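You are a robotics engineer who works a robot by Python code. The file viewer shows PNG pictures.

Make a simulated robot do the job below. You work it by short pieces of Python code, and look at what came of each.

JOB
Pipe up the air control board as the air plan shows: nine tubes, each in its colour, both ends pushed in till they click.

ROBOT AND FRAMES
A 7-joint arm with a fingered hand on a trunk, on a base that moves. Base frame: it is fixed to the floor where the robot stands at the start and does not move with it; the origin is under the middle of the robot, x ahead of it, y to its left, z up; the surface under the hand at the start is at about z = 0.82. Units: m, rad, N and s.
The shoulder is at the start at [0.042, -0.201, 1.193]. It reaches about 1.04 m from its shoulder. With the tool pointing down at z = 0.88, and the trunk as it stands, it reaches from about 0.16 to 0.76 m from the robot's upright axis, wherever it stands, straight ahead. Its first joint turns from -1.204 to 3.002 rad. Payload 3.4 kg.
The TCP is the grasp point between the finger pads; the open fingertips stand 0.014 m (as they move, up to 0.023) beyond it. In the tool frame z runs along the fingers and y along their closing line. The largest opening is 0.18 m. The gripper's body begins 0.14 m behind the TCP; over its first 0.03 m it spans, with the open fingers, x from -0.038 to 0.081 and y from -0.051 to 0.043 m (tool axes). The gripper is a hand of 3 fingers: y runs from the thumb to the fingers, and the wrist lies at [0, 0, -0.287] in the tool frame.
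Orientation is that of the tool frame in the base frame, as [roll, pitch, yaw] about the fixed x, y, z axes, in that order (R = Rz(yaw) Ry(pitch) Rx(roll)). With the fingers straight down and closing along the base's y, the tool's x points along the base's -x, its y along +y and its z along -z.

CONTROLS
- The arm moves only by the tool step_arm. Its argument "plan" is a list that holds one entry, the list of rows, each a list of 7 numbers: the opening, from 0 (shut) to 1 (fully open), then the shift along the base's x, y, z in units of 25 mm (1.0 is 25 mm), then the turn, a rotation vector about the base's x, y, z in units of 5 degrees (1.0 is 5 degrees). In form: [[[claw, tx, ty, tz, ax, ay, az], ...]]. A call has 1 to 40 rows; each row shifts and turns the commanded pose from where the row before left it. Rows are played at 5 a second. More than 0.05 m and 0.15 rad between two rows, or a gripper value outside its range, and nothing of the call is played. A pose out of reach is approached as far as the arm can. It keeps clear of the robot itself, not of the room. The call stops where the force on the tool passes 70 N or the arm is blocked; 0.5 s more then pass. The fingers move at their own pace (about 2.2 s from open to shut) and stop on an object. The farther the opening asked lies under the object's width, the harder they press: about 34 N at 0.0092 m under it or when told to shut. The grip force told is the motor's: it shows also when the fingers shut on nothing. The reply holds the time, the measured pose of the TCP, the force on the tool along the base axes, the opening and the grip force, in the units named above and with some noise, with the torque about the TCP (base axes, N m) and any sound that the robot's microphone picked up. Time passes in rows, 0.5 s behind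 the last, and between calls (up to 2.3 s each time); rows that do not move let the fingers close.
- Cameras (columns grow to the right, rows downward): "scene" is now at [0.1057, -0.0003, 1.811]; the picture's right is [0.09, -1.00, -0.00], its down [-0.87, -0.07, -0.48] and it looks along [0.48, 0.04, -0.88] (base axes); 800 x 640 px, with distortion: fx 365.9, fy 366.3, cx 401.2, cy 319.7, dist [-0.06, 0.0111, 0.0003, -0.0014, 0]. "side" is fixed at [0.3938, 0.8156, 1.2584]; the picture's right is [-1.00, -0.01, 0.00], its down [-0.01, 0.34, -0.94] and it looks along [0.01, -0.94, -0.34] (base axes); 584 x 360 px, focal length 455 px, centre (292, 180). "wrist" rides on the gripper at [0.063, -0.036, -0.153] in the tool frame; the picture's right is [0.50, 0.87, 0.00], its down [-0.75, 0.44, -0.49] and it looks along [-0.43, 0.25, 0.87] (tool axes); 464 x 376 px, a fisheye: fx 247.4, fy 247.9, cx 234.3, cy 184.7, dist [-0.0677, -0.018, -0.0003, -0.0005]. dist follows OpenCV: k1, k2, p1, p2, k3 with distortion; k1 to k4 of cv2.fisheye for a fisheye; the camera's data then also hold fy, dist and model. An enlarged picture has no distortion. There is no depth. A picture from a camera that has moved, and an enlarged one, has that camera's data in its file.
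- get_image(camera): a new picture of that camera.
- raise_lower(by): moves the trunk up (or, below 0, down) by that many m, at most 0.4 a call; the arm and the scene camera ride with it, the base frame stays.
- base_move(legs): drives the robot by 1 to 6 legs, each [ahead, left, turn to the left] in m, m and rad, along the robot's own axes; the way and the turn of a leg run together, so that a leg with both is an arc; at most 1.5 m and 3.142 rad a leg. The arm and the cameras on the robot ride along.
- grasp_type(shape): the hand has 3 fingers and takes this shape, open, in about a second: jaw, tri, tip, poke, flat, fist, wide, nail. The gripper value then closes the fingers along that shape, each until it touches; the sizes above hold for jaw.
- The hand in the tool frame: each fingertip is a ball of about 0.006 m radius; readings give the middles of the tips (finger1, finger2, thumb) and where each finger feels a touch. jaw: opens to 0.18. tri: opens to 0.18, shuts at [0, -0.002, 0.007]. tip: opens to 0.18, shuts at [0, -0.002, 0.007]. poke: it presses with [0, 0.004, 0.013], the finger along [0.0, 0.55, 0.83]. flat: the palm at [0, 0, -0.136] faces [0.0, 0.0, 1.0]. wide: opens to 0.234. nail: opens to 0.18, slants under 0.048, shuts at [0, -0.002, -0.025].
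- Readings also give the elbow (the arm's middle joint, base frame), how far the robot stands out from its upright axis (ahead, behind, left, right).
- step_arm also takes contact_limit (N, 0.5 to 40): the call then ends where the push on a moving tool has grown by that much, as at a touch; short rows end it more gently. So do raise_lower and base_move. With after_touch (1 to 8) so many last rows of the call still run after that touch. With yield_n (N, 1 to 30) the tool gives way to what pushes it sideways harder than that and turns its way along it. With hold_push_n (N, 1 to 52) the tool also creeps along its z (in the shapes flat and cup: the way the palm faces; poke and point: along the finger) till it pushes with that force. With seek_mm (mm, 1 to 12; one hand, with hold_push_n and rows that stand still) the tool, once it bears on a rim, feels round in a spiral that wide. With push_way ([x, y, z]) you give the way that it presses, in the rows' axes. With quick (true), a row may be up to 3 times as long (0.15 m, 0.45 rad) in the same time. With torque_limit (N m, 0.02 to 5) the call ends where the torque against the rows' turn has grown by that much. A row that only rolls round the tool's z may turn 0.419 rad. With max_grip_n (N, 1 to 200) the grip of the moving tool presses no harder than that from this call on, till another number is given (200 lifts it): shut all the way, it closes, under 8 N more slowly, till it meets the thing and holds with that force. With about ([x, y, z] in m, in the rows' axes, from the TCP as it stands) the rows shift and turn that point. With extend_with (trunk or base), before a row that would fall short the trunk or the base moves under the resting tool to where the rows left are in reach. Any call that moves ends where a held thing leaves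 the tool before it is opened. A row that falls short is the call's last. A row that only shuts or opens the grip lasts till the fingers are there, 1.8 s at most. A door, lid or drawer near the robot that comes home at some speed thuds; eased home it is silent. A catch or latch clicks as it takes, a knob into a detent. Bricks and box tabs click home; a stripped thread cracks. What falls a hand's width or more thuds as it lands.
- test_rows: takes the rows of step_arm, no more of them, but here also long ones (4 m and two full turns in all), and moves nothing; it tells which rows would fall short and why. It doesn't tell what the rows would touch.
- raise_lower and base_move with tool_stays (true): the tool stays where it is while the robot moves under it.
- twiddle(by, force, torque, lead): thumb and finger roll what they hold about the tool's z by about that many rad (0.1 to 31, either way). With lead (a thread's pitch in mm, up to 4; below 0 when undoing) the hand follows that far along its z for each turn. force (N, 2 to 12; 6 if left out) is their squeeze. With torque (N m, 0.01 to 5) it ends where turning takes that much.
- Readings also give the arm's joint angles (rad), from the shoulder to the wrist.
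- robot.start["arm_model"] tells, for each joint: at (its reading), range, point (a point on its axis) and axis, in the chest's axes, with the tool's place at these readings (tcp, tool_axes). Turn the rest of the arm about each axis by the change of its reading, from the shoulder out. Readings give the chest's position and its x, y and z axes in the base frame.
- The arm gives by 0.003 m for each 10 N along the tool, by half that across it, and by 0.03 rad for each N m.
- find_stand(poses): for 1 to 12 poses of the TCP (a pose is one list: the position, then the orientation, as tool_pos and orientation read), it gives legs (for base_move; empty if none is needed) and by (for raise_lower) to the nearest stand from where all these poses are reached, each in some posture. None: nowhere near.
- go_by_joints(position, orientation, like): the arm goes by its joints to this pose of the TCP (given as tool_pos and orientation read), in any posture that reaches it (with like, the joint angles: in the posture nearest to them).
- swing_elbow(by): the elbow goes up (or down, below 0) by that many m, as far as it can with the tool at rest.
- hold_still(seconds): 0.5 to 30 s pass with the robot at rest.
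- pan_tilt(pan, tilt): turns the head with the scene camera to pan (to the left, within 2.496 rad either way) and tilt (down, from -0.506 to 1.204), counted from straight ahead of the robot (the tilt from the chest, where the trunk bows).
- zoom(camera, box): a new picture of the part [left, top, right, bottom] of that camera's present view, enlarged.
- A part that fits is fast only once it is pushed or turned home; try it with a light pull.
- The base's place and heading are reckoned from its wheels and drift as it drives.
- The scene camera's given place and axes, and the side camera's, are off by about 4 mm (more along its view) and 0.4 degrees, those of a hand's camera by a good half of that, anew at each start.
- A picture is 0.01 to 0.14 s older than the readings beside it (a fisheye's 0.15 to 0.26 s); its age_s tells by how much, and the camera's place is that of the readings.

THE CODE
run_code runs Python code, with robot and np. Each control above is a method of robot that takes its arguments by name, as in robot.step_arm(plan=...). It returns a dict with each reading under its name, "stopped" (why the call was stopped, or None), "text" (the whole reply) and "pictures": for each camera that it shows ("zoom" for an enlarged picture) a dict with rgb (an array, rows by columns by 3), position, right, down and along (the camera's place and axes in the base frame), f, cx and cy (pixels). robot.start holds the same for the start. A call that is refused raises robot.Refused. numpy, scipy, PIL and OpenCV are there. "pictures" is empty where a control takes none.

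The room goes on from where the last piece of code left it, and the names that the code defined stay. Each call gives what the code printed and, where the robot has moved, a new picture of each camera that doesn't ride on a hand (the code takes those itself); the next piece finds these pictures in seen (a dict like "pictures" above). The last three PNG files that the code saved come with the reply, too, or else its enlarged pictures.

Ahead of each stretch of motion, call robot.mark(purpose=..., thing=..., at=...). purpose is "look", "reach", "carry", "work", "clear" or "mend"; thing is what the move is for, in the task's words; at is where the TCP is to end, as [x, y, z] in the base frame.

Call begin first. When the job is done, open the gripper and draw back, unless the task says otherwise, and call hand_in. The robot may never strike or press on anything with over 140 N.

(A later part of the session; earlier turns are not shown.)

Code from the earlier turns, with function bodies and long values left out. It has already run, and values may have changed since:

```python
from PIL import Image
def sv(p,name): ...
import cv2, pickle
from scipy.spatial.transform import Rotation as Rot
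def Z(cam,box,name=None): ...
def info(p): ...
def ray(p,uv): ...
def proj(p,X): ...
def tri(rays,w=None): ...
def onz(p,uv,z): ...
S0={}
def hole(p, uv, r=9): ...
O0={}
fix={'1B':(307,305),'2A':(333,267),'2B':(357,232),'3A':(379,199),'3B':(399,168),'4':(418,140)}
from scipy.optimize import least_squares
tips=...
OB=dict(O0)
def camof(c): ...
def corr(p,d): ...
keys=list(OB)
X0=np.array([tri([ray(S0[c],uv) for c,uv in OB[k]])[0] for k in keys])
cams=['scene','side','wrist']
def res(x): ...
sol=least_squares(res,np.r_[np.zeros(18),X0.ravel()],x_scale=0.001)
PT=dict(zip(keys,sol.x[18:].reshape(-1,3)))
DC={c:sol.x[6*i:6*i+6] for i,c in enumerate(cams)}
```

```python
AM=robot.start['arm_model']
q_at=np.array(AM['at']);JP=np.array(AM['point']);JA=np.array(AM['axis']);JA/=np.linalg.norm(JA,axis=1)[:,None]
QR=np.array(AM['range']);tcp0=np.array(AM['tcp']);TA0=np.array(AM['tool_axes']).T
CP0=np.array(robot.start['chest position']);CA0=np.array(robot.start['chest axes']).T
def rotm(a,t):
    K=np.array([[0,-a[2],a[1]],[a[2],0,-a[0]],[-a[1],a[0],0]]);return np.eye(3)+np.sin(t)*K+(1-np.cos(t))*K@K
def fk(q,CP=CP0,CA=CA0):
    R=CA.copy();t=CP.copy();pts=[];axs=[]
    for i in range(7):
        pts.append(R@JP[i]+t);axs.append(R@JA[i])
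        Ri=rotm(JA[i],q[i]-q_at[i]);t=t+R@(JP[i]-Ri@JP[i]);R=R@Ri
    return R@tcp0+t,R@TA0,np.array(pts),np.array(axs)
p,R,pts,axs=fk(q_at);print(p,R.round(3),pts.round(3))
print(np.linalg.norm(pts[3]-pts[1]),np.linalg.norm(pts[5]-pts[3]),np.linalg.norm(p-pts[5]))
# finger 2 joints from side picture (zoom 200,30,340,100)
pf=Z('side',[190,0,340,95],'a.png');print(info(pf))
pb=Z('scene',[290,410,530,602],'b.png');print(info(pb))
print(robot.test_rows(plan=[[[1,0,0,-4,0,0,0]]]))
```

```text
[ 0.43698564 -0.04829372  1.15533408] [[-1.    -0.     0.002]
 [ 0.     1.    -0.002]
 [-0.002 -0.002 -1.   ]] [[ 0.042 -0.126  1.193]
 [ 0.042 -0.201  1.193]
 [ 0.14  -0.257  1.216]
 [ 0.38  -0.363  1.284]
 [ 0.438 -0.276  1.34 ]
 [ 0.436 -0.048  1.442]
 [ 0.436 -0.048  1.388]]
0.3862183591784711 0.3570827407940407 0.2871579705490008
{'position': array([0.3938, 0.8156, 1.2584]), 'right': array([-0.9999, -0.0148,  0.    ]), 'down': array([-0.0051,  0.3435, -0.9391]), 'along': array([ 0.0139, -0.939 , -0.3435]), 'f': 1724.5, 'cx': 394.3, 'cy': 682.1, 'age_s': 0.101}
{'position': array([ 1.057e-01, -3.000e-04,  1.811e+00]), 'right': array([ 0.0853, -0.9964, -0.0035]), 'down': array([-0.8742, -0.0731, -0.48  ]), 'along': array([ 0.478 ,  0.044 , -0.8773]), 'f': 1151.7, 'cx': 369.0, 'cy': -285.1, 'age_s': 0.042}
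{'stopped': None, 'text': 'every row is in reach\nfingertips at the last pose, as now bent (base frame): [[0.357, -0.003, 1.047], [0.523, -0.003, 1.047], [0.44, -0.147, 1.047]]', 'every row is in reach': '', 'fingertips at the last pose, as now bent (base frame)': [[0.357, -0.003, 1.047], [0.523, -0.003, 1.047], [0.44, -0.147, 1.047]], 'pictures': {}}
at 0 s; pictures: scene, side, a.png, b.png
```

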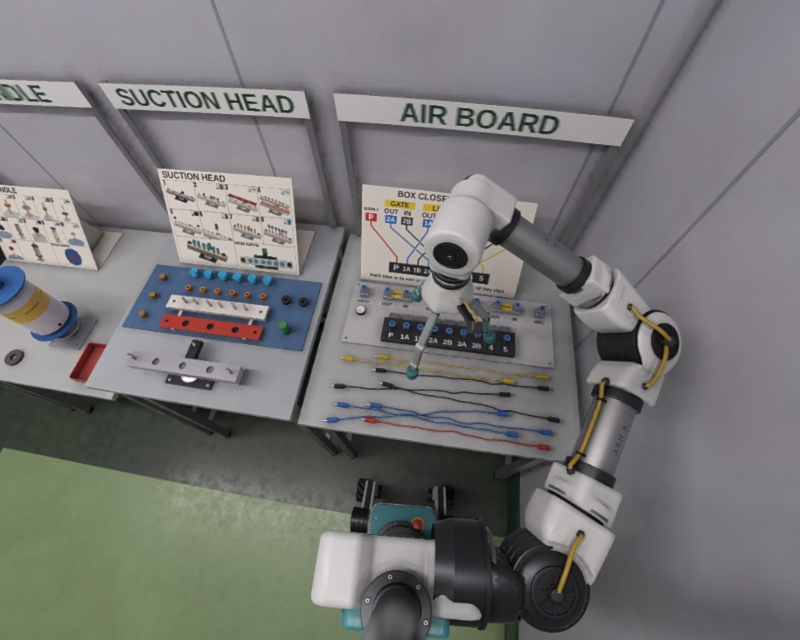

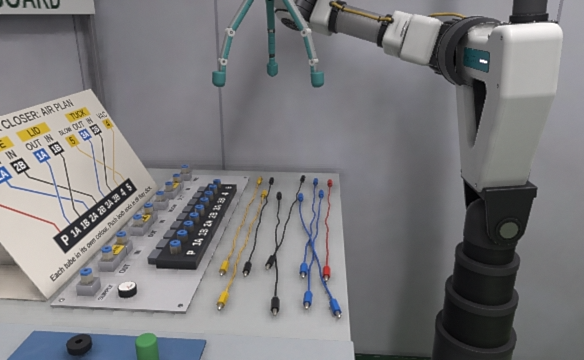

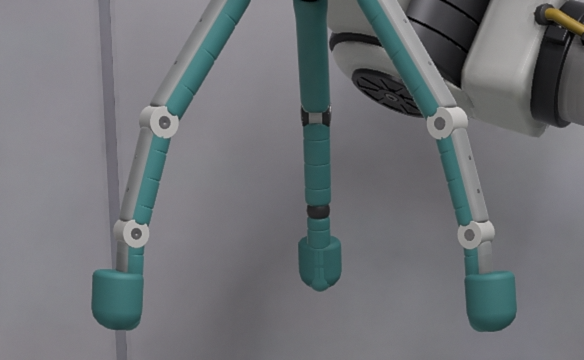

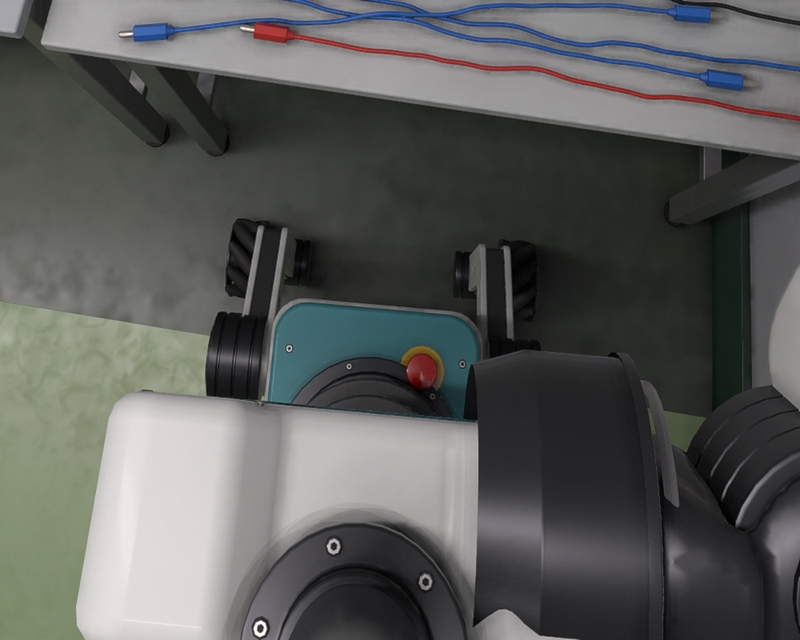

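```python
for uv in [(155,147),(218,156),(680,224)]: print('leg',onz(pb,uv,0).round(3))
for uv in [(245,220),(520,241)]: print('wheel',onz(pb,uv,0.06).round(3))
T0=np.array(robot.start['tool_pos']);R0=Rot.from_euler('xyz',robot.start['orientation']).as_matrix()
pfc=corr(pf,DC['side'])
for name,uvs,az in (('f2',[(126,320),(132,234),(159,121),(232,0)],150),('f1',[(483,322),(475,234),(446,121),(385,0)],30)):
    e=R0@np.array([np.cos(np.radians(az)),np.sin(np.radians(az)),0]);n=np.cross(e,R0[:,2])
    for uv in uvs:
        o,d=ray(pfc,uv);X=o+d*((T0-o)@n)/(d@n);print(name,round((X-T0)@e,4),round((X-T0)@R0[:,2],4))
PHI=np.radians(35)
def Rgrasp(a,u,phi=None,top=0):
    # a: stem direction, u: side on which the third finger and the hand's body lie
    phi=PHI if phi is None else phi
    a=np.array(a,float);a/=np.linalg.norm(a);u=np.array(u,float);u=u-a*(u@a);u/=np.linalg.norm(u)
    z=np.cos(phi)*a-np.sin(phi)*u;y=-(np.sin(phi)*a+np.cos(phi)*u);x=np.cross(y,z)
    R=np.c_[x,y,z]
    return R@rotm([0,0,1],-top*2*np.pi/3)
def ik(P,R,q0,CP=CP0,CA=CA0,qref=None,it=100):
    q=q0.copy()
    for i in range(it):
        p,Rr,pts,axs=fk(q,CP,CA)
        e=np.r_[P-p,0.3*Rot.from_matrix(R@Rr.T).as_rotvec()]
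        if np.linalg.norm(e)<2e-4: return q,True
        J=np.r_[np.cross(axs,p-pts).T,0.3*axs.T]
        free=np.ones(7,bool)
        for k in range(3):
            Jf=J*free
            dq=Jf.T@np.linalg.solve(Jf@Jf.T+1e-4*np.eye(6),e)
            bad=((q<=QR[:,0]+1e-6)&(dq<0))|((q>=QR[:,1]-1e-6)&(dq>0))
            if not (bad&free).any(): break
            free&=~bad
        dq*=min(1,0.3/max(np.abs(dq).max(),1e-9))
        q=np.clip(q+dq,QR[:,0],QR[:,1])
    return q,False
def margin(q): return np.minimum(q-QR[:,0],QR[:,1]-q).min()
rng=np.random.default_rng(0)
def sols(P,R,CP,n=25):
    out=[]
    for i in range(n):
        q,ok=ik(P,R,rng.uniform(QR[:,0],QR[:,1]) if i else q_at,CP,it=60)
        if ok: out.append(q)
    return sorted(out,key=lambda q:-margin(q))
CP=CP0+[0,0.22,0]
for nm,P,a,u in [('R pick',[0.49,-0.37,0.823],[0,-1,0],[0,0,1]),('R pick near',[0.30,-0.36,0.823],[0,-1,0],[0,0,1]),('L pick',[0.52,0.09,0.823],[0,1,0],[0,0,1]),('L pick near',[0.33,0.2,0.823],[0,1,0],[0,0,1]),
   ('VAC -x',[0.70,-0.38,0.885],[0,0,-1],[-1,0,0]),('VAC +y',[0.70,-0.38,0.885],[0,0,-1],[0,1,0]),('P -x',[0.61,0.07,0.885],[0,0,-1],[-1,0,0]),('P -y',[0.61,0.07,0.885],[0,0,-1],[0,-1,0]),('P +y',[0.61,0.07,0.885],[0,0,-1],[0,1,0])]:
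    for top in (0,1):
        s=sols(np.array(P),Rgrasp(a,u,top=top),CP)
        print(nm,top,len(s))
        for q in s[:2]: print('    ',q.round(2),round(margin(q),2),fk(q,CP)[2][3].round(2))
```

```text
leg [0.336 0.345 0.   ]
leg [0.331 0.25  0.   ]
leg [ 0.296 -0.428  0.   ]
wheel [0.243 0.192 0.06 ]
wheel [ 0.249 -0.192  0.06 ]
f2 0.0991 0.0118
f2 0.094 -0.0274
f2 0.0782 -0.0771
f2 0.0399 -0.1294
f1 0.0953 0.0124
f1 0.0902 -0.0277
f1 0.0741 -0.0774
f1 0.0413 -0.1295
R pick 0 10
     [0.37 0.02 0.49 1.95 2.22 1.57 0.74] 0.42 [ 0.18 -0.    0.83]
     [ 1.69  1.08 -2.07  1.65 -2.36  1.71  2.27] 0.3 [ 0.25 -0.31  1.19]
R pick 1 16
     [ 0.33  0.14  0.39  1.94  2.31  1.68 -1.27] 0.33 [ 0.17 -0.05  0.83]
     [ 0.34  0.22  0.09  1.65 -0.77 -1.72  2.28] 0.29 [ 0.17 -0.07  0.84]
R pick near 0 16
     [ 1.87  1.45 -2.34  2.21 -2.52  1.87  2.45] 0.14 [ 0.12 -0.36  1.19]
     [ 1.37  1.49 -1.81  2.22 -2.56  1.9   2.39] 0.1 [ 0.1  -0.36  1.17]
R pick near 1 21
     [-0.14  0.16  0.23  2.19 -0.75 -1.74  2.2 ] 0.27 [-0.01 -0.05  0.82]
     [ 0.04 -0.17  0.46  2.16 -0.94 -1.46  1.92] 0.23 [0.06 0.07 0.81]
L pick 0 16
     [ 0.92  1.07 -1.26  1.53 -0.85  1.01 -1.61] 0.98 [ 0.21 -0.3   1.06]
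     [ 1.14  1.1  -1.57  1.55 -0.69  0.92 -1.7 ] 0.96 [ 0.22 -0.31  1.09]
L pick 1 14
     [ 0.63  0.99 -0.68  1.87  1.92 -1.15 -0.05] 0.65 [ 0.18 -0.29  1.01]
     [ 0.52  0.91 -0.51  1.87  1.83 -1.25 -0.02] 0.64 [ 0.18 -0.27  0.98]
L pick near 0 15
     [-0.05  0.64 -0.17  2.13 -1.67  1.35 -1.1 ] 0.39 [ 0.04 -0.21  0.88]
     [ 0.85  1.23 -1.46  2.14 -1.17  0.54 -1.27] 0.37 [ 0.16 -0.33  1.08]
L pick near 1 13
     [ 1.45  1.2  -2.19  2.18 -0.8   0.32  2.61] 0.33 [ 0.2  -0.33  1.14]
     [ 1.34  1.22 -2.05  2.17 -0.91  0.36  2.7 ] 0.3 [ 0.19 -0.33  1.13]
VAC -x 0 19
     [ 1.1   1.27 -1.08  1.47  1.31 -0.92  0.2 ] 1.04 [ 0.17 -0.34  1.13]
     [ 1.59  0.08  1.6   1.09 -0.96 -1.31 -1.27] 0.48 [ 0.42 -0.04  1.17]
VAC -x 1 19
     [ 1.29  1.26 -1.3   1.06 -1.47  0.87  0.77] 1.03 [ 0.18 -0.34  1.15]
     [ 1.29  1.26 -1.3   1.06 -1.47  0.87  0.77] 1.03 [ 0.18 -0.34  1.15]
VAC +y 0 11
     [ 1.63  0.74 -1.68  0.68 -2.1   1.47 -1.57] 0.54 [ 0.35 -0.22  1.19]
     [ 1.19  0.12  0.48  0.69 -0.94 -1.5   1.14] 0.51 [ 0.4  -0.04  1.05]
VAC +y 1 16
     [ 1.24  0.05  0.72  0.66 -1.18 -1.42 -0.99] 0.46 [ 0.4  -0.02  1.07]
     [ 1.15  0.18  0.28  0.71 -0.74 -1.57 -0.91] 0.44 [ 0.39 -0.06  1.04]
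P -x 0 9
     [ 1.14  0.85 -1.06  2.01 -2.34  1.49 -2.14] 0.5 [ 0.29 -0.25  1.07]
     [ 2.09  0.7  -2.24  1.98 -2.07  0.94 -1.66] 0.33 [ 0.33 -0.21  1.31]
P -x 1 14
     [ 1.45  0.89 -1.43  2.   -2.24  1.34  2.2 ] 0.52 [ 0.31 -0.26  1.15]
     [ 1.12  0.84 -1.03  2.01 -2.35  1.5   2.04] 0.5 [ 0.29 -0.25  1.07]
P -y 0 16
     [ 1.43  0.91 -1.52  1.34 -1.08  1.2   1.85] 0.8 [ 0.3  -0.27  1.14]
     [ 1.19  0.86 -1.12  1.33 -1.3   1.36  1.91] 0.64 [ 0.29 -0.25  1.09]
P -y 1 20
     [ 1.32  0.9  -1.34  1.33 -1.18  1.27 -0.21] 0.74 [ 0.29 -0.26  1.12]
     [ 1.23  0.88 -1.19  1.33 -1.26  1.34 -0.19] 0.67 [ 0.29 -0.26  1.1 ]
P +y 0 7
     [ 1.8   0.23 -2.01  1.19 -1.65  1.75 -0.67] 0.26 [ 0.42 -0.04  1.24]
     [ 1.75  0.26 -1.9   1.19 -1.74  1.81 -0.68] 0.19 [ 0.42 -0.05  1.22]
P +y 1 10
     [ 1.76  0.26 -1.92  1.19 -1.73  1.8  -2.77] 0.2 [ 0.42 -0.05  1.23]
     [ 1.77  0.29 -1.96  1.6   1.51 -1.81  0.76] 0.2 [ 0.42 -0.06  1.23]
at 0 s; pictures: none, as the robot has not moved
```

```python
robot.mark(purpose='reach',thing='yellow tube (stand clear of the wall)',at=[0.44,0.196,1.152])
r=robot.base_move(legs=[[0.0,0.25,0.0]]);print(r['text'])
```

```text
time_s: 2.4
tool_pos: [0.4419, 0.1993, 1.1522]
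orientation: [3.141, -0.001, 3.141]
ft_force: [0.0, 0.5, 0.6]
ft_torque: [-0.02, -0.01, 0.0]
gripper_width: 0.1797
finger_force: 0.0
shape: jaw
fingertips: [[0.0833, 0.0481, 0.0076], [-0.0828, 0.0477, 0.0074], [-0.0005, -0.0958, 0.007]]
joint angles: [1.873, 0.511, -1.206, 1.693, -1.292, 2.009, 2.852]
elbow: [0.379, -0.1121, 1.2825]
trunk travel left (down, up): [-0.3, 0.242]
robot x, y, heading: [-0.0021, 0.2542, 0.001]
stands out: [0.554, 0.262, 0.258, 0.446]
chest position: [0.0268, 0.2486, 1.194]
chest axes: [[0.9972, -0.0005, -0.0754], [0.0007, 1.0, 0.003], [0.0754, -0.003, 0.9971]]
head pan, tilt: [0.086, 1.066]
at 2 s; pictures: scene, side
```

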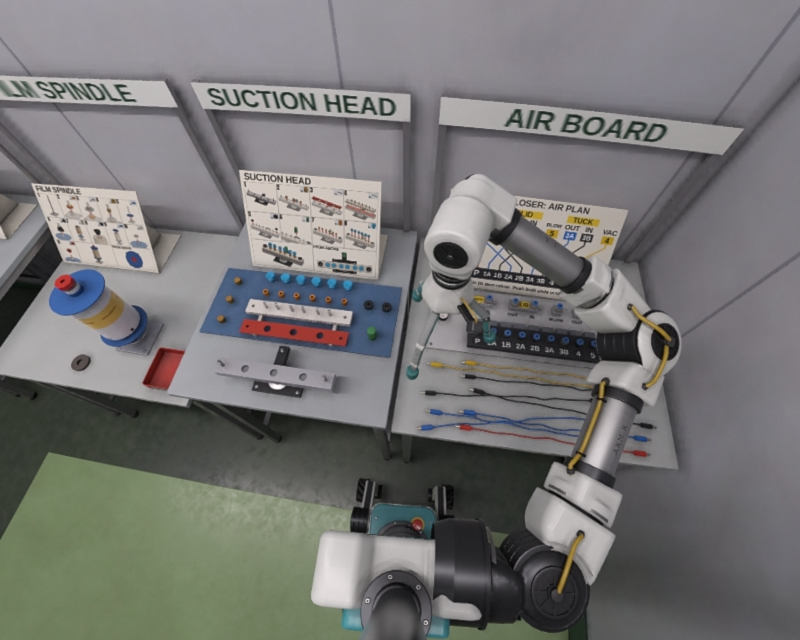

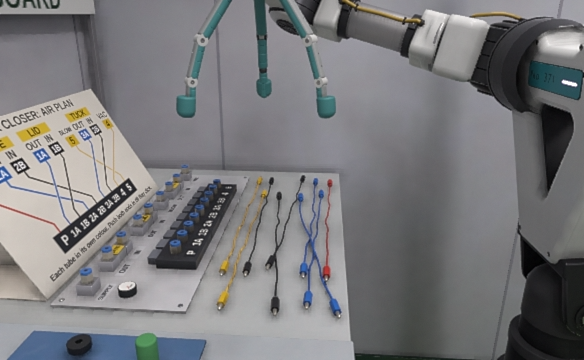

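```python
last=r
S1={}
S1['scP']=Z('scene',[480,185,640,313],'a.png')
S1['scB']=Z('scene',[465,280,605,392],'b.png')
S1['scT']=Z('scene',[405,345,535,449],'c.png')
S1['scR']=Z('scene',[570,390,690,486])
def wproj(X):
    w=robot.get_image(camera='wrist')['pictures']['wrist']
    return w,fproj(w,X)
def fproj(w,X):
    X=np.atleast_2d(X)-w['position'];x=X@w['right'];y=X@w['down'];z=X@w['along']
    rr=np.hypot(x,y);th=np.arctan2(rr,z);k=w['dist'];td=th*(1+k[0]*th**2+k[1]*th**4+k[2]*th**6+k[3]*th**8)
    return np.c_[w['cx']+w['f']*td*x/rr,w['cy']+w['fy']*td*y/rr]
w,uv=wproj([PT[k] for k in ('SUP','P','Y2L','RL','5','VAC')]);print(uv.round());sv(w,'w.png')
```

```text
[[159. 209.]
 [137. 145.]
 [225. 128.]
 [231.  35.]
 [ 38.  85.]
 [ 13. 111.]]
at 2 s; pictures: b.png, c.png, w.png
```

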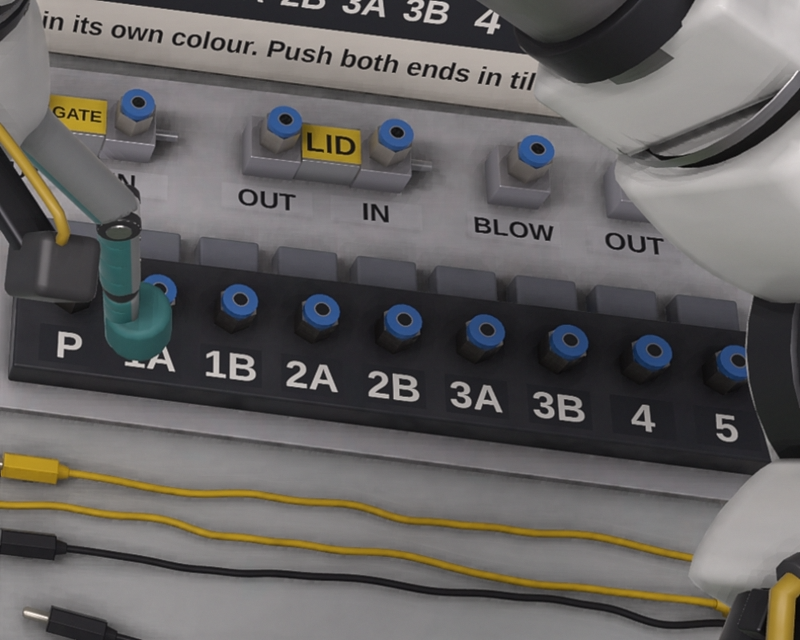

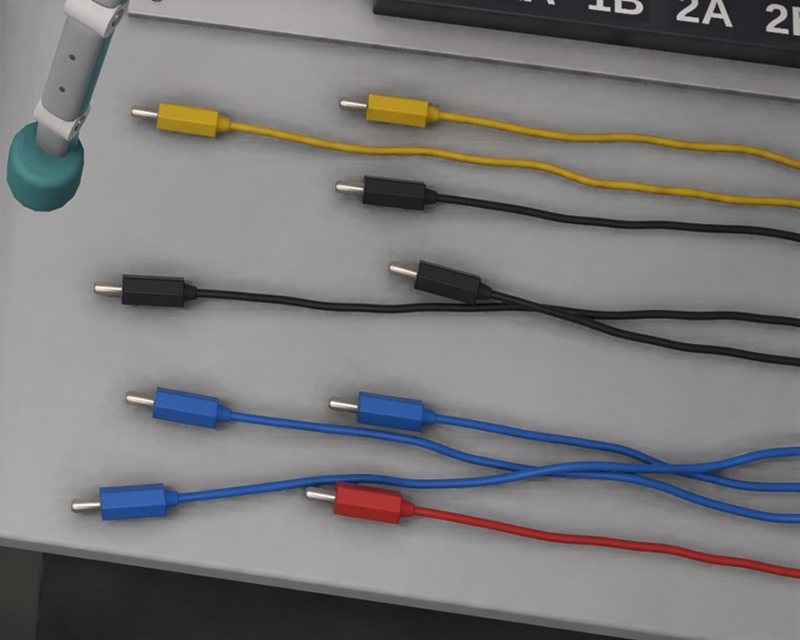

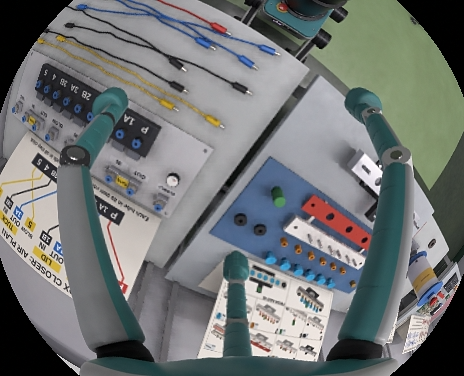

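```python
S1['w1']=Z('wrist',[105,120,215,230],'b.png')
S1['w2']=Z('wrist',[155,15,285,145],'c.png')
S1['w3']=Z('wrist',[20,65,100,145]);sv(S1['scP'],'a.png')
```

```text
at 2 s; pictures: b.png, c.png, a.png
```

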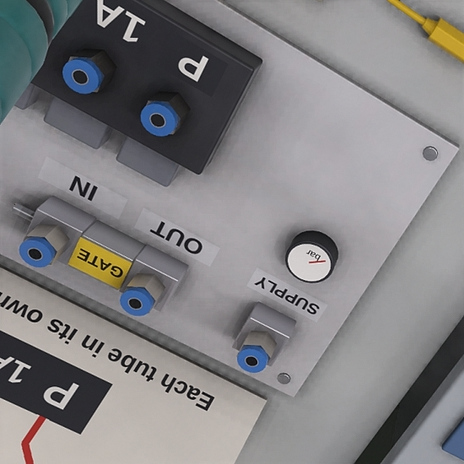

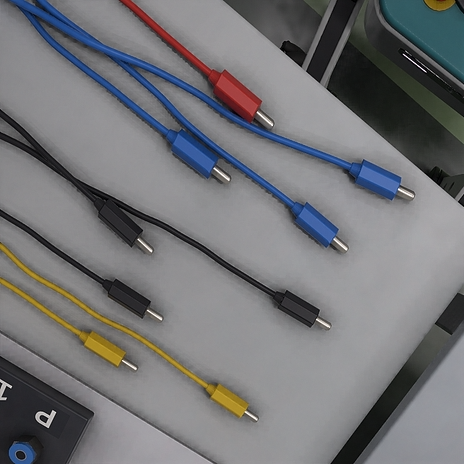

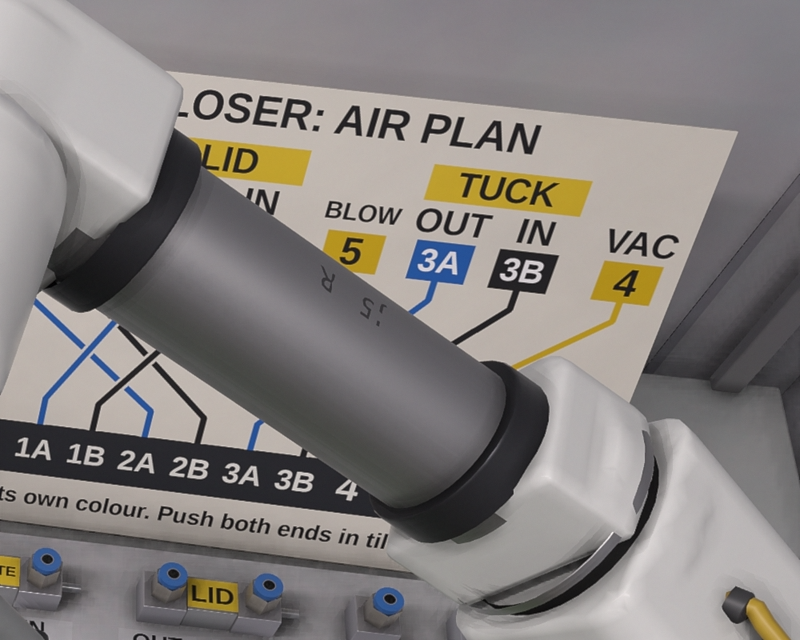

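```python
def corr(p,d,odo=None):
    q=dict(p);A=np.c_[p['right'],p['down'],p['along']]
    U,_,Vt=np.linalg.svd(A);A=U@Vt
    pos=p['position']+A@d[:3];A=A@Rot.from_rotvec(d[3:]).as_matrix()
    if odo is not None:
        Ro=rotm([0,0,1],odo[2]);pos=Ro@pos+[odo[0],odo[1],0];A=Ro@A
    q['position']=pos;q['right'],q['down'],q['along']=A.T
    return q
OBS=[] # (point, picture, uv, camera, old frame, sigma)
for k in OB:
    for c,uv in OB[k]: OBS.append((k,S0[c],uv,camof(c),True,1.0 if k in O0 else 2.0))
def addholes(p,cam,d,r=7):
    for k,uv in d.items():
        h=hole(p,uv,r)
        if np.linalg.norm(h-uv)>4: print('skip',k,h,uv);continue
        OBS.append((k,p,h,cam,False,1.0))
addholes(S1['scB'],'scene',{'GI':(137,103),'LO':(284,121),'LI':(397,133),'BL':(538,149),'1B':(239,299),'2A':(321,310),'2B':(403,319),'3A':(486,329),'3B':(569,339),'4':(653,350)})
addholes(S1['w1'],'wrist',{'1A':(80,77),'P':(157,120),'GI':(35,254),'GO':(135,302),'SUP':(251,361)})
for k,uv in {'Y1L':(340,103),'Y2L':(132,111),'K1L':(336,186),'K2L':(389,268),'K3L':(94,289),'B2L':(329,403),'B3L':(126,398),'B1L':(72,507),'RL':(307,492)}.items(): OBS.append((k,S1['scT'],np.array(uv,float),'scene',False,2.0))
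for k,uv in {'Y1L':(137,369),'Y2L':(258,420),'K1L':(162,320),'K2L':(153,252),'K3L':(331,327),'B2L':(230,180),'B3L':(347,250),'B1L':(415,197),'RL':(273,126)}.items(): OBS.append((k,S1['w2'],np.array(uv,float),'wrist',False,2.0))
for k,uv in {'scr1':(283,379),'scr2':(430,153)}.items(): OBS.append((k,S1['w1'],np.array(uv,float),'wrist',False,2.0))
def BA(verbose=True):
    global PT,DC,ODO
    keys=list(PT);ix={k:i for i,k in enumerate(keys)}
    def res(x):
        D={c:x[6*i:6*i+6] for i,c in enumerate(cams)};odo=x[18:21];X=x[21:].reshape(-1,3);r=[];cache={}
        for k,p,uv,cam,old,s in OBS:
            if id(p) not in cache: cache[id(p)]=corr(p,D[cam],odo if (old or cam=='side') else None)
            r+=list((proj(cache[id(p)],X[ix[k]])-uv)/s)
        for c,s in zip(cams,(1,1,.55)):
            r+=list(D[c][:3]/(0.003*s))+list(D[c][3:]/(0.005*s))
        r+=list(odo/[0.01,0.01,0.02])
        zz=np.array([P[2] for k,P in zip(keys,X) if k in O0]); r+=list((zz-zz.mean())/0.0002)
        zz=np.array([P[2] for k,P in zip(keys,X) if k in tips and k[:3]!='scr']); r+=list((zz-zz.mean())/0.0005)
        return np.array(r)
    sol=least_squares(res,np.r_[np.zeros(21),np.array([PT[k] for k in keys]).ravel()],x_scale=0.001)
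    PT=dict(zip(keys,sol.x[21:].reshape(-1,3)));DC={c:sol.x[6*i:6*i+6] for i,c in enumerate(cams)};ODO=sol.x[18:21]
    cov=np.linalg.inv(sol.jac.T@sol.jac);sd=np.sqrt(np.diag(cov))
    print(sol.cost,len(sol.fun));print(sol.x[:18].reshape(3,6).round(4),ODO.round(4))
    if verbose:
        for k in PT: print(k,PT[k].round(4),sd[21+3*ix[k]:24+3*ix[k]].round(4))
BA()
```

```text
14.568098636070742 300
[[ 0.0024  0.0001  0.0023  0.0045 -0.0004  0.0076]
 [ 0.002  -0.0014 -0.0025  0.0004  0.0055 -0.0019]
 [-0.      0.0002  0.0001 -0.0006 -0.0008 -0.0019]] [ 0.0008 -0.0018 -0.0019]
SUP [0.7363 0.1679 0.8643] [0.0022 0.0018 0.0023]
GO [0.7315 0.093  0.8643] [0.0022 0.0019 0.0023]
GI [0.7275 0.033  0.8643] [0.0023 0.002  0.0023]
LO [ 0.7223 -0.0469  0.8643] [0.0023 0.0022 0.0023]
LI [ 0.7182 -0.1067  0.8643] [0.0023 0.0023 0.0023]
BL [ 0.7134 -0.1815  0.8643] [0.0024 0.0025 0.0023]
TO [ 0.7093 -0.2463  0.8643] [0.0025 0.0027 0.0023]
TI [ 0.7054 -0.3062  0.8643] [0.0025 0.0029 0.0023]
VAC [ 0.7005 -0.3812  0.8643] [0.0026 0.0031 0.0023]
P [0.6145 0.0685 0.8643] [0.002  0.0019 0.0023]
1A [0.6118 0.0266 0.8644] [0.002  0.002  0.0023]
1B [ 0.6089 -0.0153  0.8643] [0.002  0.002  0.0023]
2A [ 0.6062 -0.0572  0.8644] [0.0021 0.0021 0.0023]
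2B [ 0.6035 -0.099   0.8643] [0.0021 0.0022 0.0023]
3A [ 0.6008 -0.141   0.8643] [0.0021 0.0023 0.0023]
3B [ 0.598  -0.183   0.8643] [0.0022 0.0025 0.0023]
4 [ 0.5952 -0.2247  0.8643] [0.0022 0.0026 0.0023]
5 [ 0.5927 -0.2667  0.8643] [0.0023 0.0027 0.0023]
Y1L [0.524  0.1157 0.8245] [0.0019 0.0018 0.0023]
Y2L [0.5121 0.215  0.8246] [0.0018 0.0017 0.0023]
K1L [0.4817 0.1178 0.8246] [0.0018 0.0018 0.0023]
K2L [0.4443 0.0933 0.8246] [0.0018 0.0018 0.0023]
K3L [0.424  0.2283 0.8246] [0.0017 0.0017 0.0023]
B2L [0.3792 0.1207 0.8246] [0.0018 0.0018 0.0023]
B3L [0.3746 0.2112 0.8247] [0.0017 0.0017 0.0023]
B1L [0.3252 0.2327 0.8246] [0.0017 0.0016 0.0023]
RL [0.3387 0.1307 0.8247] [0.0017 0.0018 0.0023]
Y1R [ 0.4918 -0.3997  0.8246] [0.0025 0.0032 0.0024]
K1R [ 0.4585 -0.3983  0.8246] [0.0024 0.0032 0.0024]
K2R [ 0.3694 -0.4176  0.8246] [0.0024 0.0032 0.0024]
RR [ 0.2967 -0.3841  0.8246] [0.0023 0.0031 0.0024]
scr1 [0.7713 0.1927 0.8245] [0.0024 0.002  0.0026]
scr2 [0.5752 0.2053 0.8246] [0.002  0.0018 0.0025]
scr3 [ 0.5359 -0.3969  0.8246] [0.0025 0.0033 0.0029]
at 2 s; pictures: none, as the robot has not moved
```

```python
from scipy.ndimage import map_coordinates, gaussian_filter
def CAM(cam,box=None,p=None):
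    if p is None: p=Z(cam,box)
    q=corr(p,DC[cam],ODO if cam=='side' else None);q['cam']=cam
    return q
def rawpic(cam): return robot.get_image(camera=cam)['pictures'][cam]
def fullproj(w,X):
    if w.get('model')=='fisheye': return fproj(w,X)
    X=np.atleast_2d(X)-w['position'];z=X@w['along'];x=X@w['right']/z;y=X@w['down']/z
    if 'dist' in w:
        k1,k2,p1,p2,k3=w['dist'];r2=x*x+y*y;g=1+k1*r2+k2*r2**2+k3*r2**3
        x,y=x*g+2*p1*x*y+p2*(r2+2*x*x),y*g+p1*(r2+2*y*y)+2*p2*x*y
    return np.c_[w['cx']+w['f']*x,w['cy']+w.get('fy',w['f'])*y]
def look(cam,X,half=0.04,minpx=None):
    w=rawpic(cam);wc=corr(w,DC[cam],ODO if cam=='side' else None)
    uv=fullproj(wc,np.array(X,float))[0];dist=np.linalg.norm(np.array(X)-w['position'])
    H,W=w['rgb'].shape[:2];asp=1.0 if cam=='wrist' else H/W
    h=max(half/dist*w['f'],W/16 if minpx is None else minpx)
    u=np.clip(uv[0],h,W-h);v=np.clip(uv[1],h*asp,H-h*asp)
    return CAM(cam,[u-h,v-h*asp,u+h,v+h*asp])
DIM=dict(Ls=0.012,Lb=0.028,Rc=0.0075,rs=0.003)
def frame(a,u):
    a=np.array(a,float);a=a/np.linalg.norm(a);u=np.array(u,float);u=u-a*(u@a);u/=np.linalg.norm(u);return a,u,np.cross(a,u)
def plug_edges(S,a,u,roll,campos,dim=None,n=10):
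    # S: shoulder centre; returns points and tangents of visible edges, with labels
    D=dim or DIM;a,u,s=frame(a,u);P=[];T=[];Lb=[]
    v=campos-S;v=v/np.linalg.norm(v)
    cor=[D['Rc']*(np.cos(roll+k*np.pi/3)*s+np.sin(roll+k*np.pi/3)*u) for k in range(6)]
    nrm=[(cor[k]+cor[(k+1)%6])/np.linalg.norm(cor[k]+cor[(k+1)%6]) for k in range(6)]
    vis=[nk@(campos-S-nk*D['Rc']*.866)>0 for nk in nrm]
    for k in range(6):
        if vis[k]!=vis[k-1]:
            for t in np.linspace(.08,.92,n): P.append(S+cor[k]-a*t*D['Lb']);T.append(a);Lb.append(0)
        for end,sg in ((0,1),(1,-1)):
            C=S-a*end*D['Lb'];ev=sg*a@(campos-C)>0
            if ev!=vis[k]:
                e=cor[(k+1)%6]-cor[k]
                for t in (.2,.5,.8): P.append(C+cor[k]+t*e);T.append(e/np.linalg.norm(e));Lb.append(1+end)
    w=np.cross(a,v);w/=np.linalg.norm(w);f=np.cross(v,w);f*=np.sign(f@a)
    C=S+a*(D['Ls']-D['rs'])
    for sg in(1,-1):
        for t in np.linspace(.3,1,5): P.append(S+a*t*(D['Ls']-D['rs'])+sg*w*D['rs']);T.append(a);Lb.append(3)
    for th in np.radians([-60,-30,0,30,60]):
        P.append(C+D['rs']*(np.cos(th)*f+np.sin(th)*w));T.append(-np.sin(th)*f+np.cos(th)*w);Lb.append(4)
    return np.array(P),np.array(T),np.array(Lb)
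def prep(p):
    if 'g' not in p:
        im=gaussian_filter(p['rgb'].astype(np.float32),(1,1,0));p['g']=im
        r_,g_,b_=im[...,0],im[...,1],im[...,2]
        teal=((g_-r_>18)&(abs(g_-b_)<0.5*(g_-r_)+4)).astype(np.uint8)
        p['teal']=cv2.dilate(teal,np.ones((7,7),np.uint8))
    return p
def search(p,P,T,rng_px):
    prep(p);uv=proj(p,P);t=proj(p,P+T*1e-4)-uv;t/=np.linalg.norm(t,axis=1)[:,None];nn=np.c_[-t[:,1],t[:,0]]
    ss=np.arange(-rng_px,rng_px+.01,.5);pts=uv[:,None]+ss[None,:,None]*nn[:,None]
    H,W=p['teal'].shape
    prof=np.stack([sum(map_coordinates(p['g'][...,c],[pts[...,1]+k*t[:,None,1],pts[...,0]+k*t[:,None,0]],order=1,mode='nearest') for k in(-1.5,0,1.5))/3 for c in range(3)],-1)
    gr=np.linalg.norm(np.gradient(prof,axis=1),axis=2)*2
    j=np.argmax(gr*np.exp(-.5*(ss/(rng_px*.9))**2),1);i=np.arange(len(P));q=pts[i,j];g=gr[i,j]
    ins=(q[:,0]>2)&(q[:,0]<W-3)&(q[:,1]>2)&(q[:,1]<H-3)
    qi=np.clip(q.round().astype(int),0,[W-1,H-1]);ui=np.clip(uv.round().astype(int),0,[W-1,H-1])
    ok=ins&(g>4)&(p['teal'][qi[:,1],qi[:,0]]==0)&(p['teal'][ui[:,1],ui[:,0]]==0)
    return q,nn,ok,g
def fitplug(pics,model,x0,prior,rngs=(2.0,1.2,.7,.5),labels=None):
    # model(x)->(S,a,u,roll,dim)
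    x=np.array(x0,float);x0=x.copy()
    for rg in rngs:
        S,a,u,roll,dim=model(x);a_,u_,s_=frame(a,u);items=[]
        for p in pics:
            P,T,Lb=plug_edges(S,a,u,roll,p['position'],dim)
            sc=p['f']/((S-p['position'])@p['along'])*1e-3
            q,nn,ok,g=search(p,P,T,max(rg*sc,2))
            if labels is not None: ok&=np.isin(Lb,labels)
            items.append((p,q,nn,ok,sc,len(P),(P-S)@np.c_[a_,u_,s_]))
        roll0=roll
        def res(x):
            S,a,u,roll,dim=model(x);r=[];A=np.array(frame(a,u))
            for p,q,nn,ok,sc,n,loc in items:
                P,T,Lb=plug_edges(S,a,u,roll,p['position'],dim)
                P2=S+loc@A
                if len(P)!=n or np.abs(P-P2).max()>0.002: P=P2
                r+=list((((proj(p,P)-q)*nn).sum(1)/sc/0.2)[ok])
            return np.r_[r,(x-x0)/prior]
        s=least_squares(res,x,loss='soft_l1',x_scale=prior,max_nfev=20);x=s.x
    nres=len(s.fun)-len(x)
    return x,np.median(np.abs(s.fun[:nres]))*0.2 if nres else 9,nres
def overlay(p,S,a,u,roll=0,dim=None,extra=(),half=None,size=400):
    im=p['rgb'].copy();P,T,Lb=plug_edges(S,a,u,roll,p['position'],dim)
    c=proj(p,S-np.array(a)*0.006);h=(half or 0.032)*p['f']/((S-p['position'])@p['along']);k=size/(2*h)
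    M=np.array([[k,0,size/2-k*c[0]],[0,k,size/2-k*c[1]]]);im=cv2.warpAffine(im,M,(size,size),flags=cv2.INTER_CUBIC)
    for uv in proj(p,P): cv2.circle(im,tuple((M@np.r_[uv,1]).round().astype(int).tolist()),1,(255,0,255),-1)
    for X in extra: cv2.drawMarker(im,tuple((M@np.r_[proj(p,X),1]).round().astype(int).tolist()),(0,255,0),cv2.MARKER_CROSS,10,1)
    return im
def save(ims,name): 
    H=max(i.shape[0] for i in ims)
    Image.fromarray(np.concatenate([np.pad(i,((0,H-i.shape[0]),(0,0),(0,0))) for i in ims],1)).save(name)
UP=np.array([0,0,1.])
for nm,yaw,fn in (('Y1L',1.47,'a.png'),('B3L',1.50,'b.png')):
    a0=np.array([np.cos(yaw),np.sin(yaw),0]);S=PT[nm]-a0*0.012
    pics=[look('scene',S),look('side',S),look('wrist',S,0.04)]
    model=lambda x:(x[:3],[np.cos(x[3]),np.sin(x[3]),x[4]],UP,x[5],dict(Ls=x[6],Lb=x[7],Rc=x[8],rs=x[9]))
    x,e,n=fitplug(pics,model,np.r_[S,yaw,0,0,.012,.028,.0075,.003],np.array([.005,.005,.005,.2,.1,.1,.003,.003,.002,.001]))
    print(nm,x.round(4),e,n);save([overlay(p,*model(x)) for p in pics],fn)
```

```text
Y1L [ 0.5231  0.1024  0.8232  1.501  -0.0647 -0.0317  0.0127  0.0274  0.0067
  0.0018] 0.14731290723751447 157
B3L [ 0.3743  0.1984  0.8238  1.4592 -0.0083 -0.2406  0.0132  0.0276  0.0079
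  0.0018] 0.12594595209622608 156
at 2 s; pictures: a.png, b.png
```

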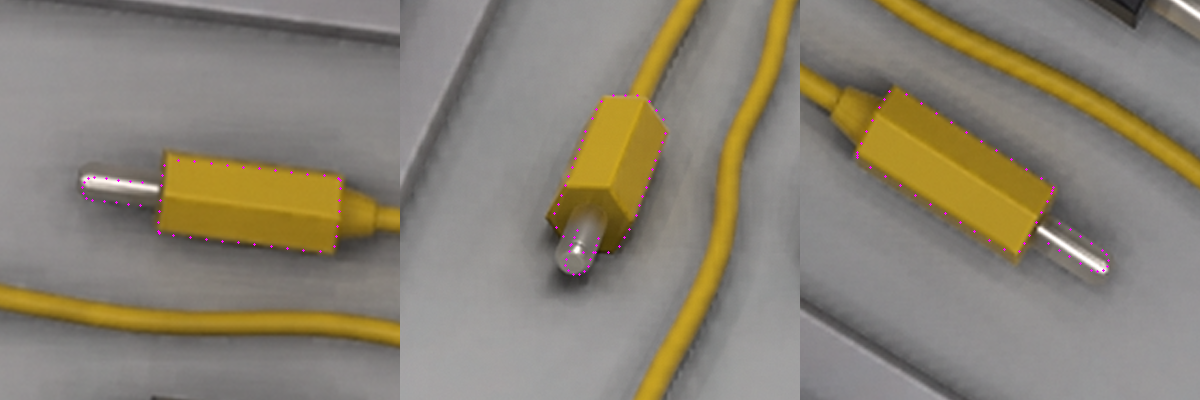

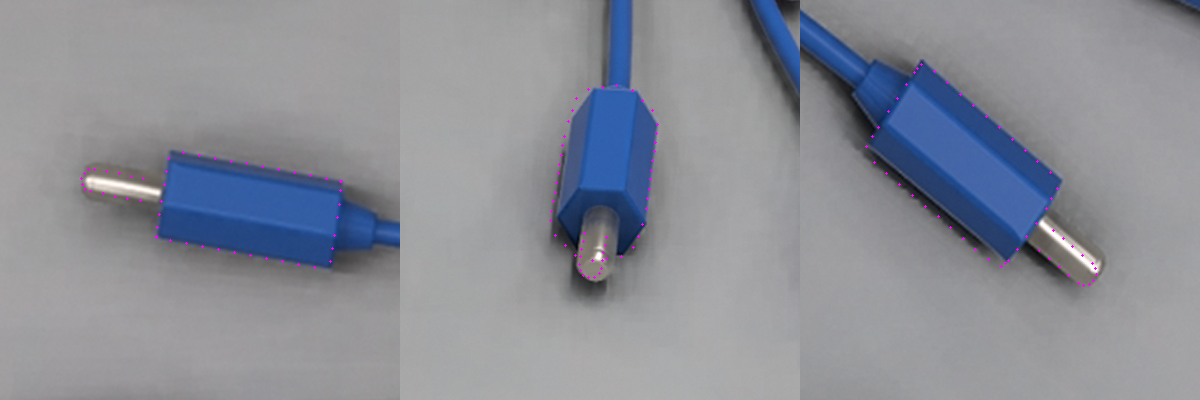

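```python
def colmap(p,col):
    if 'm'+col not in p:
        prep(p);im=p['g'];r_,g_,b_=im[...,0],im[...,1],im[...,2];s=im.sum(2)/3+25
        if col=='Y': m=np.clip((np.minimum(r_,g_*1.25)-b_)/s/0.9,0,1)
        if col=='B': m=np.clip((b_-np.maximum(r_,g_*0.55+r_*0.45+ (g_-b_*0.62).clip(0)*2))/s/0.65,0,1)
        if col=='R': m=np.clip((r_-np.maximum(g_,b_))/s/0.9,0,1)
        if col=='K': m=np.clip((105-im.max(2))/60,0,1)
        p['m'+col]=m.astype(np.float32)
    return p['m'+col]
def search(p,P,T,rng_px,col,Cen):
    m=colmap(p,col);uv=proj(p,P);t=proj(p,P+T*1e-4)-uv;t/=np.linalg.norm(t,axis=1)[:,None];nn=np.c_[-t[:,1],t[:,0]]
    nn*=np.sign(((uv-proj(p,Cen))*nn).sum(1))[:,None]
    ss=np.arange(-rng_px,rng_px+.01,.25);pts=uv[:,None]+ss[None,:,None]*nn[:,None]
    H,W=m.shape
    f=lambda o:sum(map_coordinates(m,[pts[...,1]+k*t[:,None,1]+o*nn[:,None,1],pts[...,0]+k*t[:,None,0]+o*nn[:,None,0]],order=1,mode='nearest') for k in(-1.5,0,1.5))/3
    gr=f(-1.5)-f(1.5)
    j=np.argmax(gr*np.exp(-.5*(ss/(rng_px*1.5))**2),1);i=np.arange(len(P));q=pts[i,j];g=gr[i,j]
    ins=(q[:,0]>2)&(q[:,0]<W-3)&(q[:,1]>2)&(q[:,1]<H-3)
    qi=np.clip(q.round().astype(int),0,[W-1,H-1]);ui=np.clip(uv.round().astype(int),0,[W-1,H-1])
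    ok=ins&(g>0.2)&(p['teal'][qi[:,1],qi[:,0]]==0)&(p['teal'][ui[:,1],ui[:,0]]==0)&(j>0)&(j<len(ss)-1)
    return q,nn,ok,g
def fitplug(pics,col,model,x0,prior,rngs=(3.0,2.0,1.2,.7,.6)):
    x=np.array(x0,float);x0=x.copy()
    for rg in rngs:
        S,a,u,roll,dim=model(x);a_,u_,s_=frame(a,u);items=[]
        for p in pics:
            P,T,Lb=plug_edges(S,a,u,roll,p['position'],dim)
            sc=p['f']/((S-p['position'])@p['along'])*1e-3
            q,nn,ok,g=search(p,P,T,max(rg*sc,2),col,S-a_*0.014)
            ok&=Lb<3;p['used']=q[ok]
            items.append((p,q,nn,ok,sc,len(P),(P-S)@np.c_[a_,u_,s_]))
        def res(x):
            S,a,u,roll,dim=model(x);r=[];A=np.array(frame(a,u))
            for p,q,nn,ok,sc,n,loc in items:
                P,T,Lb=plug_edges(S,a,u,roll,p['position'],dim)
                P2=S+loc@A
                if len(P)!=n or np.abs(P-P2).max()>0.003: P=P2
                r+=list((((proj(p,P)-q)*nn).sum(1)/sc/0.2)[ok])
            return np.r_[r,(x-x0)/prior]
        s=least_squares(res,x,loss='soft_l1',x_scale=prior,max_nfev=20);x=s.x
    nres=len(s.fun)-len(x)
    return x,round(np.median(np.abs(s.fun[:nres]))*0.2,2) if nres else 9,[len(p['used']) for p in pics]
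DIM=dict(Ls=0.013,Lb=0.028,Rc=0.0075,rs=0.0028)
for nm,yaw,fn in (('Y1L',1.52,'a.png'),('B3L',1.48,'b.png'),('K3L',1.6,'c.png')):
    a0=np.array([np.cos(yaw),np.sin(yaw),0]);S=PT[nm]-a0*0.012
    pics=[look('scene',S),look('side',S),look('wrist',S,0.04)]
    model=lambda x:(x[:3],[np.cos(x[3]),np.sin(x[3]),x[4]],UP,x[5],dict(Ls=0.013,Lb=x[6],Rc=x[7],rs=0.0028))
    x,e,n=fitplug(pics,nm[0],model,np.r_[S,yaw,0,0,.028,.0075],np.array([.005,.005,.005,.2,.1,.1,.003,.002]))
    print(nm,x.round(4),e,n);save([overlay(p,*model(x)) for p in pics],fn)
```

```text
Y1L [ 0.5235  0.1024  0.8235  1.4985 -0.0164 -0.0179  0.0278  0.0069] 0.13 [35, 34, 35]
B3L [ 0.3735  0.1983  0.8243  1.4661 -0.0236 -0.0848  0.0276  0.0068] 0.11 [34, 33, 35]
K3L [ 0.4243  0.2153  0.824   1.5952 -0.0153  0.0664  0.028   0.0069] 0.18 [34, 32, 31]
at 2 s; pictures: a.png, b.png, c.png
```

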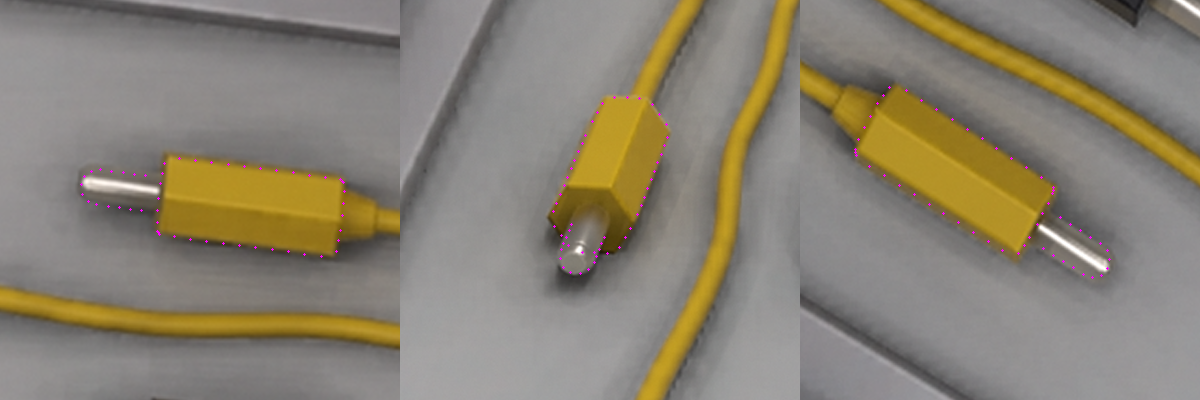

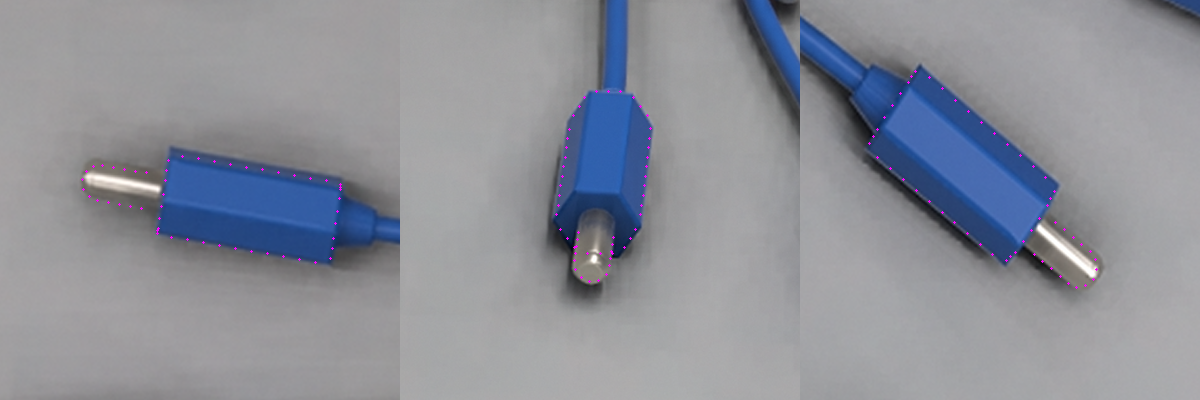

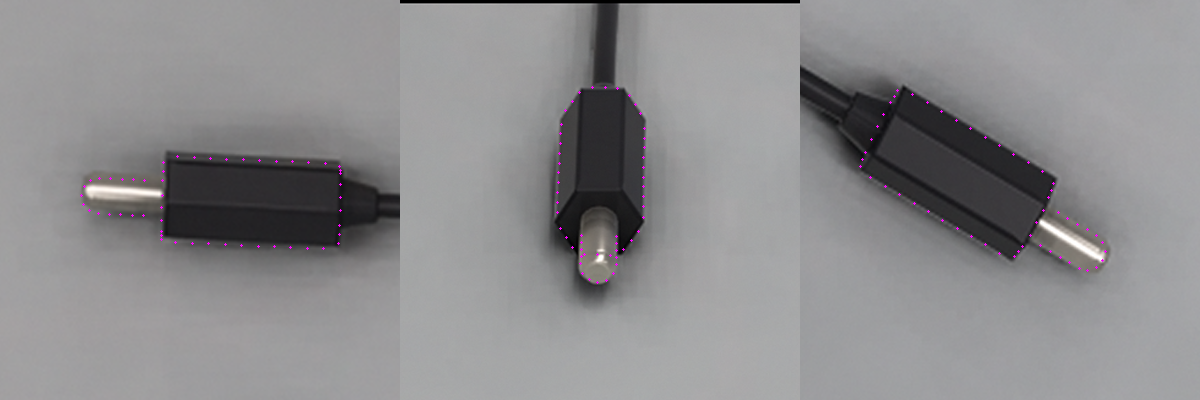

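```python
from scipy.interpolate import PchipInterpolator
from scipy.spatial.transform import Slerp
DIM=dict(Ls=0.013,Lb=0.028,Rc=0.007,rs=0.003)
def pose(r=None):
    r=r or last
    return np.array(r['tool_pos']),Rot.from_euler('xyz',r['orientation']).as_matrix()
def chest(r=None):
    r=r or last
    return np.array(r['chest position']),np.array(r['chest axes']).T
def claw_gap(g): return (((g+0.012)/np.sqrt(3))-0.006)*2/0.18
ETOP=np.array([np.cos(np.pi/6),np.sin(np.pi/6),0])
PINCH=np.array([0,0,0.007])-ETOP*0.0075
def path(way,vmax=0.04,wmax=0.125,ease=True,nmin=2):
    # way: list of (P,R,claw); smooth path through them, sampled into poses
    Ps=np.array([w[0] for w in way]);cl=np.array([w[2] for w in way])
    rv=[Rot.from_matrix(way[i+1][1]@way[i][1].T).as_rotvec() for i in range(len(way)-1)]
    d=np.array([max(np.linalg.norm(Ps[i+1]-Ps[i])/vmax,np.linalg.norm(rv[i])/wmax,0.3) for i in range(len(rv))])
    t=np.r_[0,np.cumsum(d)];fP=PchipInterpolator(t,Ps);sl=Slerp(t,Rot.from_matrix(np.array([w[1] for w in way])))
    n=max(nmin,int(np.ceil(t[-1]))+(2 if ease else 0))
    while True:
        wts=np.ones(n)
        if ease and n>=4: wts[0]=.45;wts[1]=.85;wts[-1]=.35;wts[-2]=.75
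        tt=np.minimum(np.r_[0,np.cumsum(wts)]/wts.sum()*t[-1],t[-1])
        P=fP(tt);R=sl(tt).as_matrix();C=np.interp(tt,t,cl)
        if np.linalg.norm(np.diff(P,axis=0),axis=1).max()<0.0485: break
        n+=1
    return list(zip(P,R,C))
def torows(ps):
    return [[float(np.clip(b[2],0,1))]+((b[0]-a[0])/0.025).tolist()+(Rot.from_matrix(b[1]@a[1].T).as_rotvec()/np.radians(5)).tolist() for a,b in zip(ps[:-1],ps[1:])]
def sim(ps,q=None,show=True):
    CP,CA=chest();q=np.array(last['joint angles']) if q is None else q;out=[]
    for P,R,c in ps[1:]:
        q,ok=ik(P,R,q,CP,CA);pts=fk(q,CP,CA)[2];out.append(q)
        if show: print(ok,q.round(2),'elbow',pts[3].round(2),'wrist',pts[5].round(2))
    return q
CLAW=1.0
def go(rows,quiet=False,**kw):
    global last,CLAW
    r=robot.step_arm(plan=[rows],**kw);last=r;CLAW=rows[-1][0]
    if not quiet: brief(r)
    return r
def brief(r):
    skip=('shape','trunk travel','robot x','stands out','chest','head pan')
    print(' | '.join(l for l in r['text'].split('\n') if not l.startswith(skip)))
def grasp_pose(S,a,back=0.019):
    a=np.array([a[0],a[1],0.]);a/=np.linalg.norm(a);R=Rgrasp(a,UP,top=1)
    return S-a*back-R@PINCH,R
S_=np.array([0.5235,0.1024,0.8238]);a_=np.array([np.cos(1.4985),np.sin(1.4985),0])
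G,RG=grasp_pose(S_,a_);P,R=pose()
PRE=G-RG[:,2]*0.045+UP*0.015
mid=Slerp([0,1],Rot.from_matrix([R,RG]))(0.8).as_matrix()
ps=path([(P,R,1),(PRE-RG[:,2]*0.04+UP*0.05,mid,0.5),(PRE,RG,0.33)])
sim(ps);rows=torows(ps);print(len(rows),Rot.from_matrix(RG@R.T).as_rotvec(),robot.test_rows(plan=[rows])['text'])
```

```text
True [ 1.84  0.59 -1.2   1.7  -1.29  1.99  2.82] elbow [ 0.37 -0.14  1.27] wrist [0.45 0.17 1.43]
True [ 1.78  0.69 -1.18  1.7  -1.29  1.97  2.79] elbow [ 0.35 -0.17  1.25] wrist [0.47 0.12 1.42]
True [ 1.72  0.8  -1.16  1.69 -1.28  1.93  2.76] elbow [ 0.33 -0.21  1.23] wrist [0.49 0.06 1.4 ]
True [ 1.65  0.9  -1.14  1.67 -1.26  1.88  2.72] elbow [ 0.31 -0.23  1.21] wrist [0.51 0.01 1.37]
True [ 1.58  0.97 -1.13  1.64 -1.24  1.82  2.7 ] elbow [ 0.28 -0.25  1.19] wrist [ 0.52 -0.03  1.35]
True [ 1.51  1.04 -1.13  1.61 -1.21  1.76  2.68] elbow [ 0.26 -0.27  1.18] wrist [ 0.53 -0.07  1.32]
True [ 1.44  1.09 -1.13  1.58 -1.17  1.69  2.66] elbow [ 0.24 -0.28  1.17] wrist [ 0.53 -0.1   1.29]
True [ 1.36  1.14 -1.13  1.56 -1.12  1.61  2.65] elbow [ 0.23 -0.29  1.15] wrist [ 0.54 -0.13  1.25]
True [ 1.28  1.17 -1.13  1.54 -1.07  1.53  2.64] elbow [ 0.21 -0.29  1.14] wrist [ 0.54 -0.16  1.21]
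True [ 1.19  1.2  -1.13  1.53 -1.    1.44  2.62] elbow [ 0.2  -0.3   1.13] wrist [ 0.53 -0.18  1.18]
True [ 1.1   1.23 -1.14  1.53 -0.93  1.34  2.61] elbow [ 0.18 -0.3   1.12] wrist [ 0.52 -0.19  1.14]
True [ 1.01  1.24 -1.15  1.54 -0.86  1.23  2.6 ] elbow [ 0.17 -0.3   1.11] wrist [ 0.52 -0.2   1.09]
True [ 0.94  1.23 -1.16  1.55 -0.8   1.13  2.59] elbow [ 0.17 -0.3   1.1 ] wrist [ 0.51 -0.19  1.06]
True [ 0.9   1.23 -1.16  1.56 -0.78  1.09  2.58] elbow [ 0.17 -0.3   1.1 ] wrist [ 0.5  -0.19  1.04]
14 [ 0.89001375  0.47148877 -1.02828507] every row is in reach
fingertips at the last pose, as now bent (base frame): [[0.523, 0.107, 0.95], [0.6, 0.019, 0.833], [0.434, 0.03, 0.833]]
at 2 s; pictures: scene, side
```

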